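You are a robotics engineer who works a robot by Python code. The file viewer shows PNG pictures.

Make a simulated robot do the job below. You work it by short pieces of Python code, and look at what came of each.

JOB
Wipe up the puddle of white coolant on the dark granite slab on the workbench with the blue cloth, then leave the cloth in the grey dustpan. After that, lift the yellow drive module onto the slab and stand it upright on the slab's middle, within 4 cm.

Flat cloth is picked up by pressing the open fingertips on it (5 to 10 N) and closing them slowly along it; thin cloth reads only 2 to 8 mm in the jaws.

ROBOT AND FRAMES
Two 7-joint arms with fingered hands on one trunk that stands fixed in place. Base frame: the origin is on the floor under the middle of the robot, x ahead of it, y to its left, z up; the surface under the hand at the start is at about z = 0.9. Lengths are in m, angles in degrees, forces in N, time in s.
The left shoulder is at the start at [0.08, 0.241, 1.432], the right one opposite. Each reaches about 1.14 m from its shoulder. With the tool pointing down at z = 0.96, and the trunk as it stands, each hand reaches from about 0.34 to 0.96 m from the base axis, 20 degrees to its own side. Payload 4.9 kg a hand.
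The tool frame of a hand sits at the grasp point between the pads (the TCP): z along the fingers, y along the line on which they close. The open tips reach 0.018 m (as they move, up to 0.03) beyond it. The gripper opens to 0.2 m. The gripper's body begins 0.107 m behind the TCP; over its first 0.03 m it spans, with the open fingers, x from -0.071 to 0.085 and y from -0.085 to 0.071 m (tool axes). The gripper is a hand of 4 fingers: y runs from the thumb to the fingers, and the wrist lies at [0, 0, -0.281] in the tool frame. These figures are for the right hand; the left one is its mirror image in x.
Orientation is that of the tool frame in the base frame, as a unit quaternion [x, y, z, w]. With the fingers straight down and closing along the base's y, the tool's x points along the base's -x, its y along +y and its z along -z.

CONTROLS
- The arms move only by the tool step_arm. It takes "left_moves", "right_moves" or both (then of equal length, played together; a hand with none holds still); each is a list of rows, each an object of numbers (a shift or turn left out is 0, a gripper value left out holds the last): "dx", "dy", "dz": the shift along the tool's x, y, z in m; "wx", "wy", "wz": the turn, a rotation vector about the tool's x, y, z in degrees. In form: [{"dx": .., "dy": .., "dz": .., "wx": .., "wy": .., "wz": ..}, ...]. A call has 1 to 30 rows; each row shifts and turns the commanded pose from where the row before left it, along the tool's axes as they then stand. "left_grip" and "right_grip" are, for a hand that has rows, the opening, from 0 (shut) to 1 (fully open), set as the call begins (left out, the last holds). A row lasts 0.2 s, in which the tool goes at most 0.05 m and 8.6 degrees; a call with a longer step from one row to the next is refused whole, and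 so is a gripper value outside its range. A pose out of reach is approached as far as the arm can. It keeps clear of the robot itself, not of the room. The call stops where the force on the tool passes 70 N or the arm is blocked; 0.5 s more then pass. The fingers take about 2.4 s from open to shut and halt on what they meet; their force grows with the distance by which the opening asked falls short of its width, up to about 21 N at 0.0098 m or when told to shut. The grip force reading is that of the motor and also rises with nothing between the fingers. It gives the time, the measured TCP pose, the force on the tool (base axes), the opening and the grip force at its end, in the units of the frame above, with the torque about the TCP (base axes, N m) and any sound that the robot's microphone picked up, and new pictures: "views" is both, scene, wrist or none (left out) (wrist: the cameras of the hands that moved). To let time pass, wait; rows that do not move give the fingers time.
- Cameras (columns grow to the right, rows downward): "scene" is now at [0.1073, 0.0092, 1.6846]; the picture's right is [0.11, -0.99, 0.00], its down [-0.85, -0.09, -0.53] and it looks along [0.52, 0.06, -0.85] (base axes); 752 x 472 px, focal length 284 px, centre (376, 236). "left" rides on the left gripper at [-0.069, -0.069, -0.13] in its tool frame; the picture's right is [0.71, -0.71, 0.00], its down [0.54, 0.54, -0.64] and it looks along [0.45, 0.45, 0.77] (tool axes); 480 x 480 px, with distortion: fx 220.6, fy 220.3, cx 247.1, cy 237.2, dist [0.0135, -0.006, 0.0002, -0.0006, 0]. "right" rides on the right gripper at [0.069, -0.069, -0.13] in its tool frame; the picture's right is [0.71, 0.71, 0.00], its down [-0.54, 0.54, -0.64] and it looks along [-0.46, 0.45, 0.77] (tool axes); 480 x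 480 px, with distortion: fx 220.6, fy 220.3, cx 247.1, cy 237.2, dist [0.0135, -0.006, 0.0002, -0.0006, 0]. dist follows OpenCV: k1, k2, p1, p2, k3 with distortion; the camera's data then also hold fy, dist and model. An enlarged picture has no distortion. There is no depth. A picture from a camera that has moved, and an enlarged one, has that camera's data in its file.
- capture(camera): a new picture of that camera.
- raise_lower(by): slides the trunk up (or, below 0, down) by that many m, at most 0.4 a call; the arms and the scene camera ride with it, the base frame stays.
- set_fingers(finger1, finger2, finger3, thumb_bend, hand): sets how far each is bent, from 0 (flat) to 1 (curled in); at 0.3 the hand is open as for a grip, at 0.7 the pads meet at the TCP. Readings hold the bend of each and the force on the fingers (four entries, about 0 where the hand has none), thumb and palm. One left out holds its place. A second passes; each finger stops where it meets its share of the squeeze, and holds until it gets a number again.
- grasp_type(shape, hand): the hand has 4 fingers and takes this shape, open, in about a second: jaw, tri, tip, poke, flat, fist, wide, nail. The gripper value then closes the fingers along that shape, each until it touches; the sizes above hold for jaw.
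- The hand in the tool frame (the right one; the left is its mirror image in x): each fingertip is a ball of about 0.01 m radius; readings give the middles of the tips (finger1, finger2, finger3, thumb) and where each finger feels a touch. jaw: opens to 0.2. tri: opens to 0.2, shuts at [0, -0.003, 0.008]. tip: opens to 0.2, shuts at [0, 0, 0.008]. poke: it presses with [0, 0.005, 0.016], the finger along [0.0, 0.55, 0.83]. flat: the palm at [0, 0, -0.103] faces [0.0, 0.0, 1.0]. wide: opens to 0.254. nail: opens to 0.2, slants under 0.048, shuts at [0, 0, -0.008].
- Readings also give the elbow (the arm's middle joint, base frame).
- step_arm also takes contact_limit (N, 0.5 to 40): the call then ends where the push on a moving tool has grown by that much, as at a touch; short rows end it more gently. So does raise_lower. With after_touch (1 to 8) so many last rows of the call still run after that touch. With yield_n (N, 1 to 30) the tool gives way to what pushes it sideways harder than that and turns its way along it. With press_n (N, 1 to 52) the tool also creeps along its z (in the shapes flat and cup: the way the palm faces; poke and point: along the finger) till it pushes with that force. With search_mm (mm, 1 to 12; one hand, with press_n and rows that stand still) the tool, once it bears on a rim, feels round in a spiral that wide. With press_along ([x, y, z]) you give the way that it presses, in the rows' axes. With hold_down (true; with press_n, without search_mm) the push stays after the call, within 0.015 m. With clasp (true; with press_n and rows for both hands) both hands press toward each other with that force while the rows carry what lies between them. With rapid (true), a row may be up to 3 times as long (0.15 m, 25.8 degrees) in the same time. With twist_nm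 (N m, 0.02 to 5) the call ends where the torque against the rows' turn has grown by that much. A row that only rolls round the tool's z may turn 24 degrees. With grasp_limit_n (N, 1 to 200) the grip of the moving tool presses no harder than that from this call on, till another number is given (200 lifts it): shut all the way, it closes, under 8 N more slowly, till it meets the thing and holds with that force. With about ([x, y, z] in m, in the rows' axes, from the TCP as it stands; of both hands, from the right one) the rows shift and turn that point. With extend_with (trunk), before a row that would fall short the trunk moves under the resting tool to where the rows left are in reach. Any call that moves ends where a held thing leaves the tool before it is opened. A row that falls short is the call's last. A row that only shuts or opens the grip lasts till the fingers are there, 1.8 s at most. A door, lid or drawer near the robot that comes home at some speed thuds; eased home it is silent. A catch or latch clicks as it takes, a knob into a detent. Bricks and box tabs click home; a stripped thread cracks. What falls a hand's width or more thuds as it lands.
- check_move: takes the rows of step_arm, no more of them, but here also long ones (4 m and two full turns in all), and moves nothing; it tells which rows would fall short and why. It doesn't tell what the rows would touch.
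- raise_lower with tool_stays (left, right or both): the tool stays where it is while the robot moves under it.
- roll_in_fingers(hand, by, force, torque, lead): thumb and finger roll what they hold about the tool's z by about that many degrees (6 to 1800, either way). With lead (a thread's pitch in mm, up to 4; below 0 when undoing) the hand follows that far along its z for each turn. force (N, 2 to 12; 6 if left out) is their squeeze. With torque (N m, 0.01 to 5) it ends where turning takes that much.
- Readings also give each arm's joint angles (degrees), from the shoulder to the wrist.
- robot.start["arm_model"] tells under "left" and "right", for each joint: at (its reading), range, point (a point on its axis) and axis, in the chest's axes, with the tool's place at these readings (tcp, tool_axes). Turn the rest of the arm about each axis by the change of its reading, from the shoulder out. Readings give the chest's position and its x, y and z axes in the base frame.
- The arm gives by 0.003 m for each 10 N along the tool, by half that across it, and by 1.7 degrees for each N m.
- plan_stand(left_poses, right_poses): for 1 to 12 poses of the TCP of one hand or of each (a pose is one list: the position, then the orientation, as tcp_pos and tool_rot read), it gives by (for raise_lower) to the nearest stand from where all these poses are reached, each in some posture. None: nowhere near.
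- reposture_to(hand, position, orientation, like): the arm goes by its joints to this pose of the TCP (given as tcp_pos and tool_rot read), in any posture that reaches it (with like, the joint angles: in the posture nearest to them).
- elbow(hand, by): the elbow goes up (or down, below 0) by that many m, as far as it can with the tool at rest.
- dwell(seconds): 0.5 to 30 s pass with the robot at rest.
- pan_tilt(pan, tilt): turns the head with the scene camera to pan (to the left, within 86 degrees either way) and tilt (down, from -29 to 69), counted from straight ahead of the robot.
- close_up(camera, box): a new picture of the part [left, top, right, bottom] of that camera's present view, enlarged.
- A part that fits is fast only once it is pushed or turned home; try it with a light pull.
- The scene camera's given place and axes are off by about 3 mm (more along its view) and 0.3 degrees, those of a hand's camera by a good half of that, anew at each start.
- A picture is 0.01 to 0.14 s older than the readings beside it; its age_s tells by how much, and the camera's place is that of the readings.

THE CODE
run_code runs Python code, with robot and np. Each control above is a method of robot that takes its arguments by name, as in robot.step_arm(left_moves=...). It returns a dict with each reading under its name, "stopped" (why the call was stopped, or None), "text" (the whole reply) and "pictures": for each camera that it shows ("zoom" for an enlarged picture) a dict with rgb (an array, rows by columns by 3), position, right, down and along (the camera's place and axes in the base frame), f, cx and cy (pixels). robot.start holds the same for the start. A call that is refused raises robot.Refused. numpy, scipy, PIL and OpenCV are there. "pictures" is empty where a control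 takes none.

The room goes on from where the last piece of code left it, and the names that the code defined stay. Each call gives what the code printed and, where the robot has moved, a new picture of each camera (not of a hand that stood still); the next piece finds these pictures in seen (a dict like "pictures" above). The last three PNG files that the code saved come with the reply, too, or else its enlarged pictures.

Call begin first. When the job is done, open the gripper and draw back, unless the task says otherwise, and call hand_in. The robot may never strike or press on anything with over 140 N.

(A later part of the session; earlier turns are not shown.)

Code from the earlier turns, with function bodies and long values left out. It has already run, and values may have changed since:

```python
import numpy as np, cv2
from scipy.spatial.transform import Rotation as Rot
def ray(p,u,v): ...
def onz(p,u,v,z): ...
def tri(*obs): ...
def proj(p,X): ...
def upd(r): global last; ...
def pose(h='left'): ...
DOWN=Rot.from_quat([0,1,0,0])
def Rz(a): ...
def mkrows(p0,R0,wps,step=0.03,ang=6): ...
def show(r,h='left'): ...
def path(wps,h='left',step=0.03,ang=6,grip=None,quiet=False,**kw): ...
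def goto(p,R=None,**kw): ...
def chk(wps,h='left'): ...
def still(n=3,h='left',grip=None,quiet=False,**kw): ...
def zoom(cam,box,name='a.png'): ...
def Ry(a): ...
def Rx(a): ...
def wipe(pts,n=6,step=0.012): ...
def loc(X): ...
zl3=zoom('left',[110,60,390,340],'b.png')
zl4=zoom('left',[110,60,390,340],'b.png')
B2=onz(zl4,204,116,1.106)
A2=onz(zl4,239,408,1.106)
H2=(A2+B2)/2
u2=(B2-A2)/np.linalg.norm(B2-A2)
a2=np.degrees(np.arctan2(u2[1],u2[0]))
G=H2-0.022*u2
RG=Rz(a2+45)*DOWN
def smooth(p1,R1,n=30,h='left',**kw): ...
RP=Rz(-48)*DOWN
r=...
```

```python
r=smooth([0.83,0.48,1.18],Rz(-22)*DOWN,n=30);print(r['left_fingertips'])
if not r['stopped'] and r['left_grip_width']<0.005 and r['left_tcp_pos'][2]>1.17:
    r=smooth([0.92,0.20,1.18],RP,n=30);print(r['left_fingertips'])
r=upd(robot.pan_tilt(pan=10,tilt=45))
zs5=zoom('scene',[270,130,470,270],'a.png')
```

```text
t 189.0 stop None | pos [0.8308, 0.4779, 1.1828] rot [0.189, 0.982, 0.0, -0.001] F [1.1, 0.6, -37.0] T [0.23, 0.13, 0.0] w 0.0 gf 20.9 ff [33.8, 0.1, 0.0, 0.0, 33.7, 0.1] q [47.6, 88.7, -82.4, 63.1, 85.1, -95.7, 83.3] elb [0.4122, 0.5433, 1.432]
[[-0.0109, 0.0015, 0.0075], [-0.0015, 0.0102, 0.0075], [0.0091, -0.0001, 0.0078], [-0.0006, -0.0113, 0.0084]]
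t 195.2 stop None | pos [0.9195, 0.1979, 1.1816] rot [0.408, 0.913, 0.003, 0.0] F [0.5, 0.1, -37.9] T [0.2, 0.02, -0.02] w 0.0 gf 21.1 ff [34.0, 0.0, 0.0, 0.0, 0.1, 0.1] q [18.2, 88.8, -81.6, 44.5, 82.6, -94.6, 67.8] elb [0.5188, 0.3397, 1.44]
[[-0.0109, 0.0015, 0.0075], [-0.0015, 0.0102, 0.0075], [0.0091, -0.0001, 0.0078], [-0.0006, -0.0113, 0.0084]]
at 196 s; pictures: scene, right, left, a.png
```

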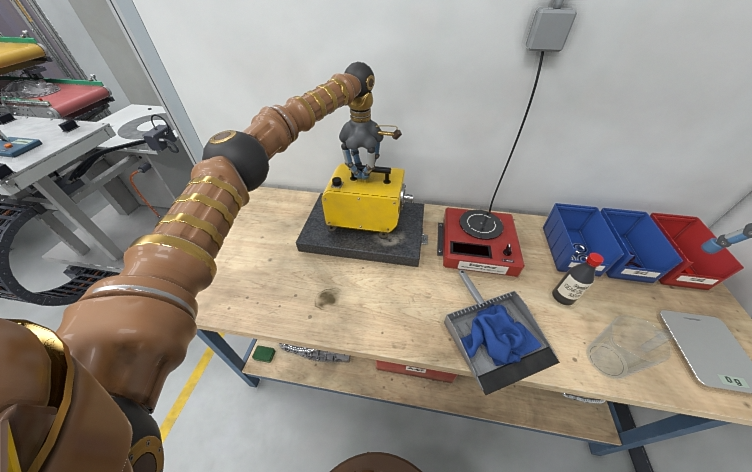

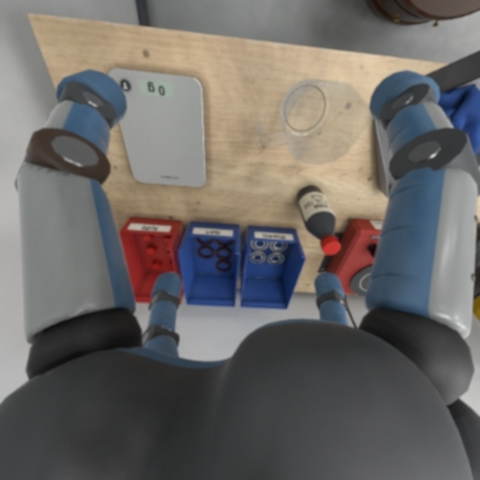

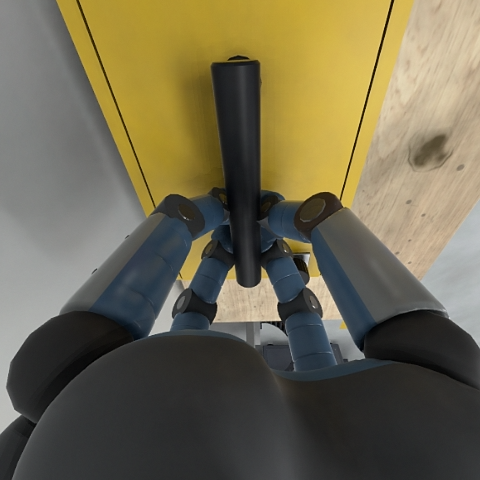

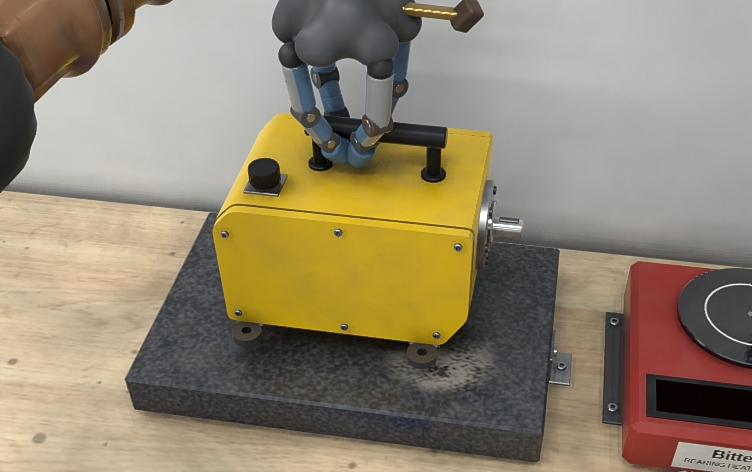

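```python
C=[onz(zs5,*uv,0.961) for uv in [(125,377),(546,425),(560,249),(209,213)]];print(np.array(C),np.mean(C,0))
print('feet',onz(zs5,246,328,1.008),onz(zs5,421,351,1.008))
r=smooth([0.918,0.20,1.158],RP,n=8)
for i in range(20):
    r=upd(robot.step_arm(left_moves=[dict(dz=0.0015),dict(dz=0.0015),dict(dz=0),dict(dz=0)]));print(r['left_tcp_pos'],r['left_mean force'],r['left_ft_torque'],r['stopped'])
    if r['stopped'] or r['left_mean force'][2]>-3: break
r=upd(robot.dwell(seconds=1.5));show(r)
zs5=zoom('scene',[270,130,470,270],'a.png')
```

```text
[[ 0.7706  0.4249  0.961 ]
 [ 0.7802 -0.0267  0.961 ]
 [ 1.0694 -0.0251  0.961 ]
 [ 1.066   0.4254  0.961 ]] [0.9216 0.1996 0.961 ]
feet [0.8202 0.2986 1.008 ] [0.8179 0.1099 1.008 ]
t 198.3 stop None | pos [0.9168, 0.1993, 1.1577] rot [0.407, 0.913, -0.003, 0.0] F [-0.7, -0.4, -37.2] T [0.25, 0.04, 0.01] w 0.0 gf 21.0 ff [34.4, 0.1, 0.0, 0.0, 33.4, 0.0] q [18.7, 87.0, -81.4, 45.0, 81.8, -93.4, 67.7] elb [0.5168, 0.3447, 1.4246]
[0.9175, 0.1994, 1.1544] [-0.11, 0.24, -37.33] [0.21, 0.03, -0.01] None
[0.9178, 0.2003, 1.1515] [0.21, -0.73, -36.51] [0.25, 0.09, 0.03] None
[0.9173, 0.1992, 1.1516] [1.73, -0.46, -30.49] [0.22, 0.02, 0.03] None
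[0.9172, 0.1991, 1.1515] [3.3, -0.49, -25.61] [0.27, 0.07, 0.03] None
[0.9172, 0.1991, 1.1513] [3.54, 0.02, -19.81] [0.2, 0.06, 0.05] None
[0.9178, 0.1992, 1.151] [3.52, 0.36, -13.73] [0.18, 0.06, -0.02] None
[0.9167, 0.2001, 1.1496] [2.68, -0.08, -6.01] [-0.02, 0.07, 0.03] None
[0.918, 0.1991, 1.1483] [3.25, 0.11, -0.5] [-0.02, 0.04, 0.06] None
t 207.3 stop None | pos [0.918, 0.1991, 1.1483] rot [0.407, 0.913, -0.004, 0.005] F [3.1, 0.4, -0.9] T [0.02, 0.01, 0.07] w 0.0003 gf 21.0 ff [2.3, 0.1, 0.1, 0.0, 0.2, 0.0] q [18.1, 86.0, -80.9, 43.4, 81.0, -92.5, 66.7] elb [0.5162, 0.3413, 1.4157]
at 207 s; pictures: scene, left, a.png
```

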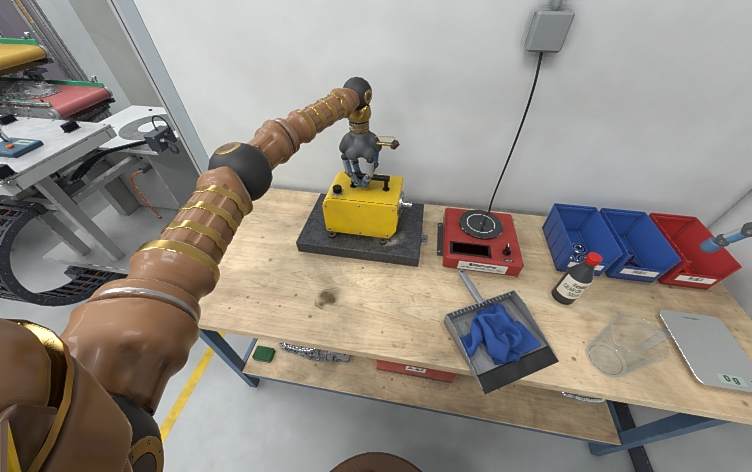

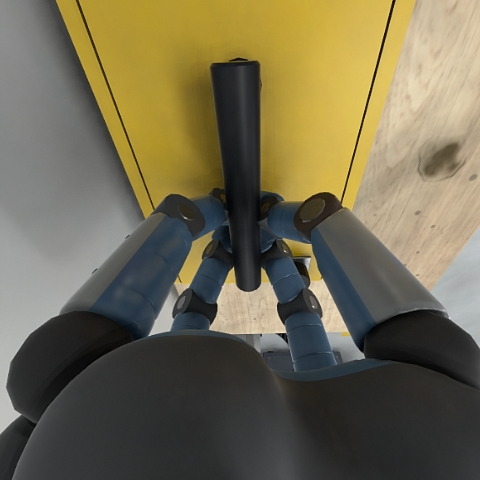

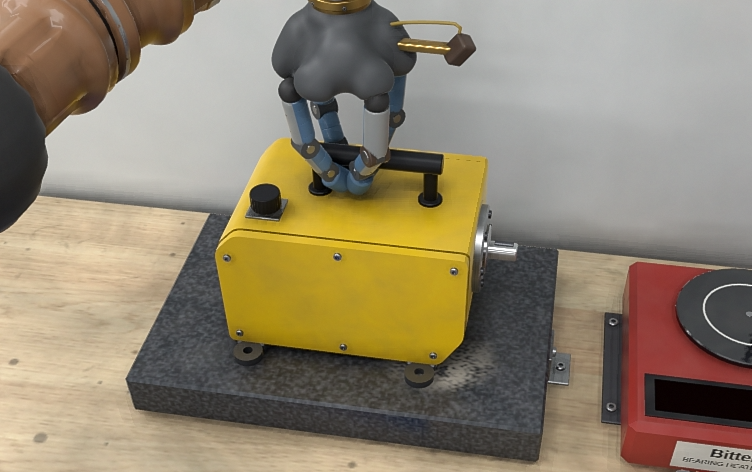

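```python
r=still(5,grip=0.2)
r=still(4,grip=0.42);print(r['left_fingertips'])
p,R=pose()
r=goto([p[0],p[1],1.225],RP,step=0.005,contact_limit=5)
zs5=zoom('scene',[270,130,470,270],'a.png')
```

```text
t 210.1 stop None | pos [0.9161, 0.2017, 1.1477] rot [0.408, 0.913, -0.003, 0.003] F [-0.1, -0.8, -0.2] T [0.02, 0.01, -0.01] w 0.0401 gf 0.2 ff [0.0, 0.1, 0.0, 0.1, 0.1, 0.1] q [18.3, 85.9, -81.0, 43.5, 81.0, -92.5, 66.5] elb [0.5205, 0.3433, 1.4159]
t 211.7 stop None | pos [0.9161, 0.2013, 1.1477] rot [0.408, 0.913, -0.003, 0.003] F [-0.7, 0.4, 0.6] T [0.02, 0.0, -0.02] w 0.0842 gf 0.0 ff [0.0, 0.0, 0.0, 0.0, 0.0, 0.0] q [18.2, 85.9, -81.0, 43.4, 81.0, -92.5, 66.5] elb [0.5205, 0.3433, 1.4159]
[[-0.0519, 0.0002, 0.0074], [0.0003, 0.0521, 0.0078], [0.0514, -0.0002, 0.0083], [-0.0003, -0.0521, 0.0078]]
t 215.4 stop None | pos [0.9156, 0.2006, 1.2233] rot [0.408, 0.913, 0.001, 0.0] F [0.9, -0.1, 1.1] T [-0.02, 0.02, -0.01] w 0.0842 gf 0.1 ff [0.0, 0.1, 0.0, 0.0, 0.1, 0.1] q [17.6, 91.7, -80.5, 42.5, 84.1, -97.3, 66.4] elb [0.515, 0.3369, 1.4564]
at 215 s; pictures: scene, left, a.png
```

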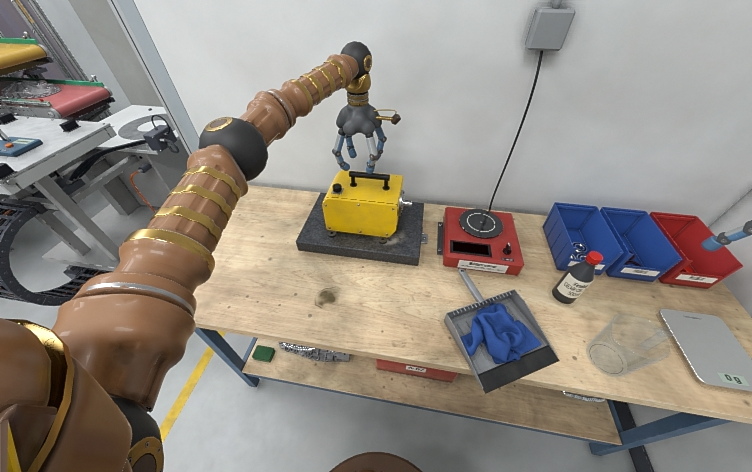

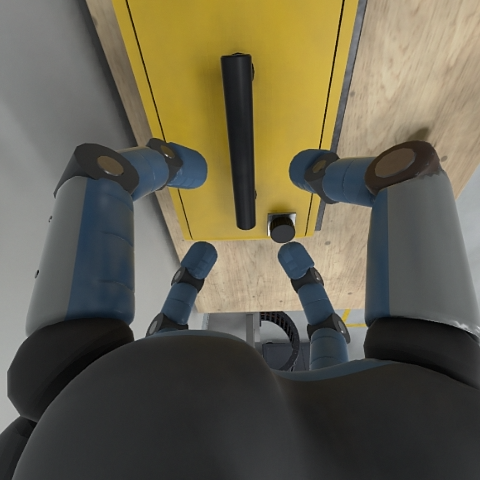

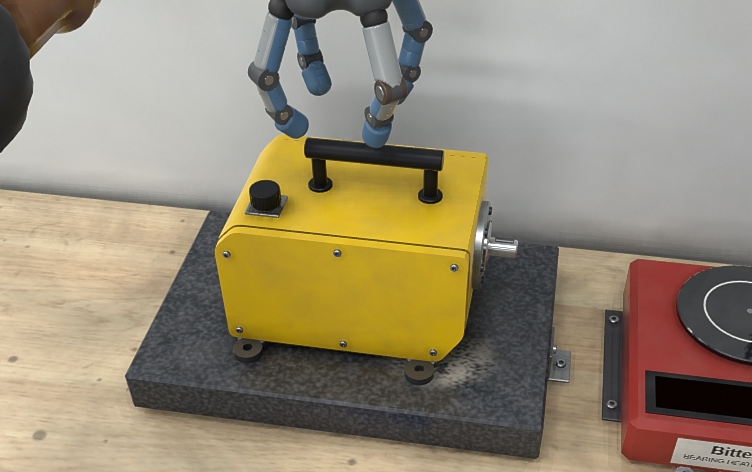

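```python
C=np.array([onz(zs5,*uv,0.961) for uv in [(125,374),(545,422),(559,246),(208,210)]]);c=C.mean(0)
f1,f2=onz(zs5,248,347,0.969),onz(zs5,419,370,0.969)
uu=(f2-f1)/np.linalg.norm(f2-f1);vv=np.array([-uu[1],uu[0],0])
m=(f1+f2)/2+0.101*vv+0.003*uu
print('slab middle',c,'module centre',m,'offset',np.linalg.norm((m-c)[:2]))
r=path([([0.90,0.21,1.28],RP),([0.64,0.50,1.28],DOWN)],step=0.03)
r=still(4,grip=1.0)
r=upd(robot.pan_tilt(pan=6.1,tilt=58))
za=zoom('scene',[410,170,560,320],'a.png')
zb=zoom('scene',[240,60,430,210],'b.png')
zc=zoom('scene',[410,100,680,300],'c.png')
```

```text
slab middle [0.9222 0.2003 0.961 ] module centre [0.925  0.2027 0.969 ] offset 0.0036525274498183926
t 219.0 stop None | pos [0.6422, 0.4994, 1.2799] rot [-0.002, 1.0, -0.001, 0.002] F [-0.5, -0.2, -1.2] T [-0.01, -0.02, -0.01] w 0.0843 gf 0.1 ff [0.1, 0.0, 0.1, 0.0, 0.0, 0.0] q [72.1, 95.3, -78.9, 98.4, 96.8, -99.7, 117.7] elb [0.2562, 0.6504, 1.481]
t 222.0 stop None | pos [0.6418, 0.4994, 1.2798] rot [-0.001, 1.0, 0.0, 0.002] F [0.1, 1.2, -0.2] T [0.01, -0.02, 0.01] w 0.1983 gf 0.0 ff [0.1, 0.0, 0.1, 0.1, 0.0, 0.0] q [72.0, 95.3, -78.9, 98.4, 96.8, -99.7, 117.7] elb [0.2562, 0.6504, 1.481]
at 223 s; pictures: scene, left, a.png, b.png, c.png
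```

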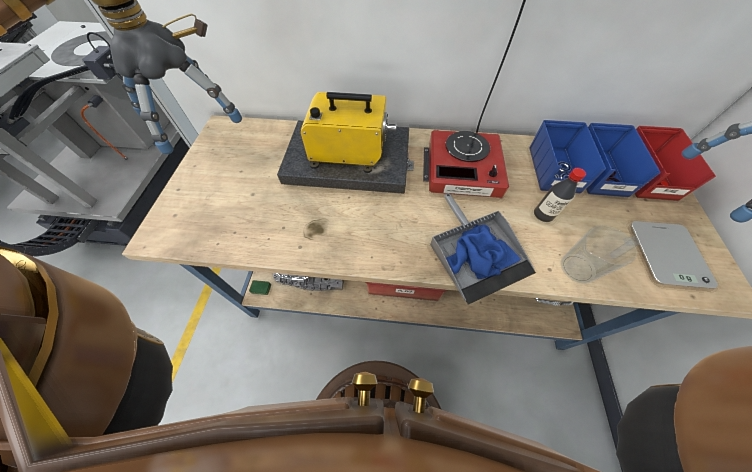

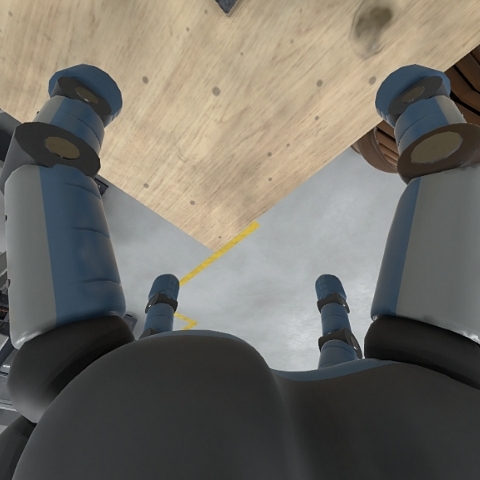

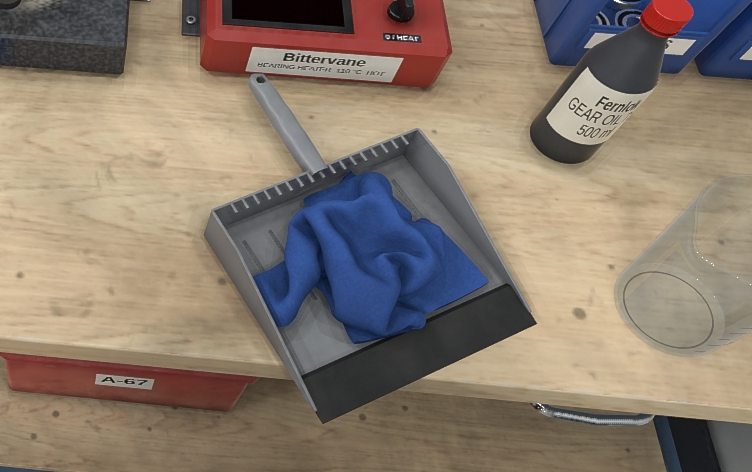

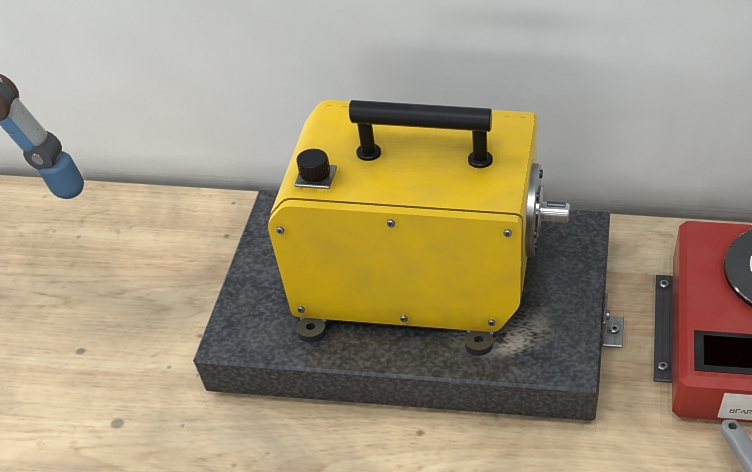

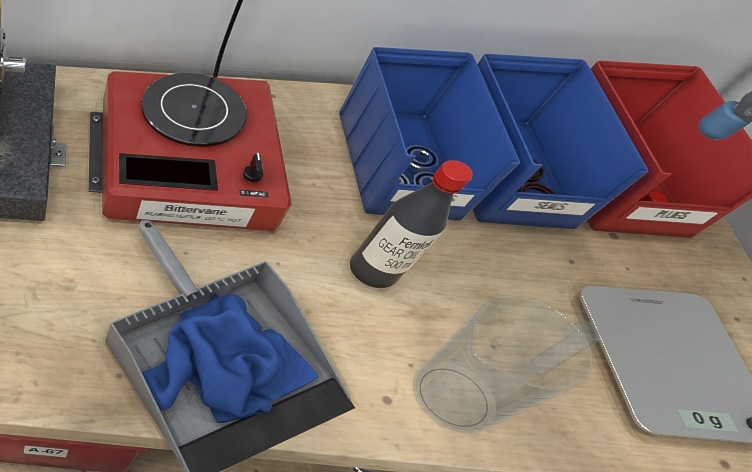

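Request:
hand_in()

```text
Handed in.
```

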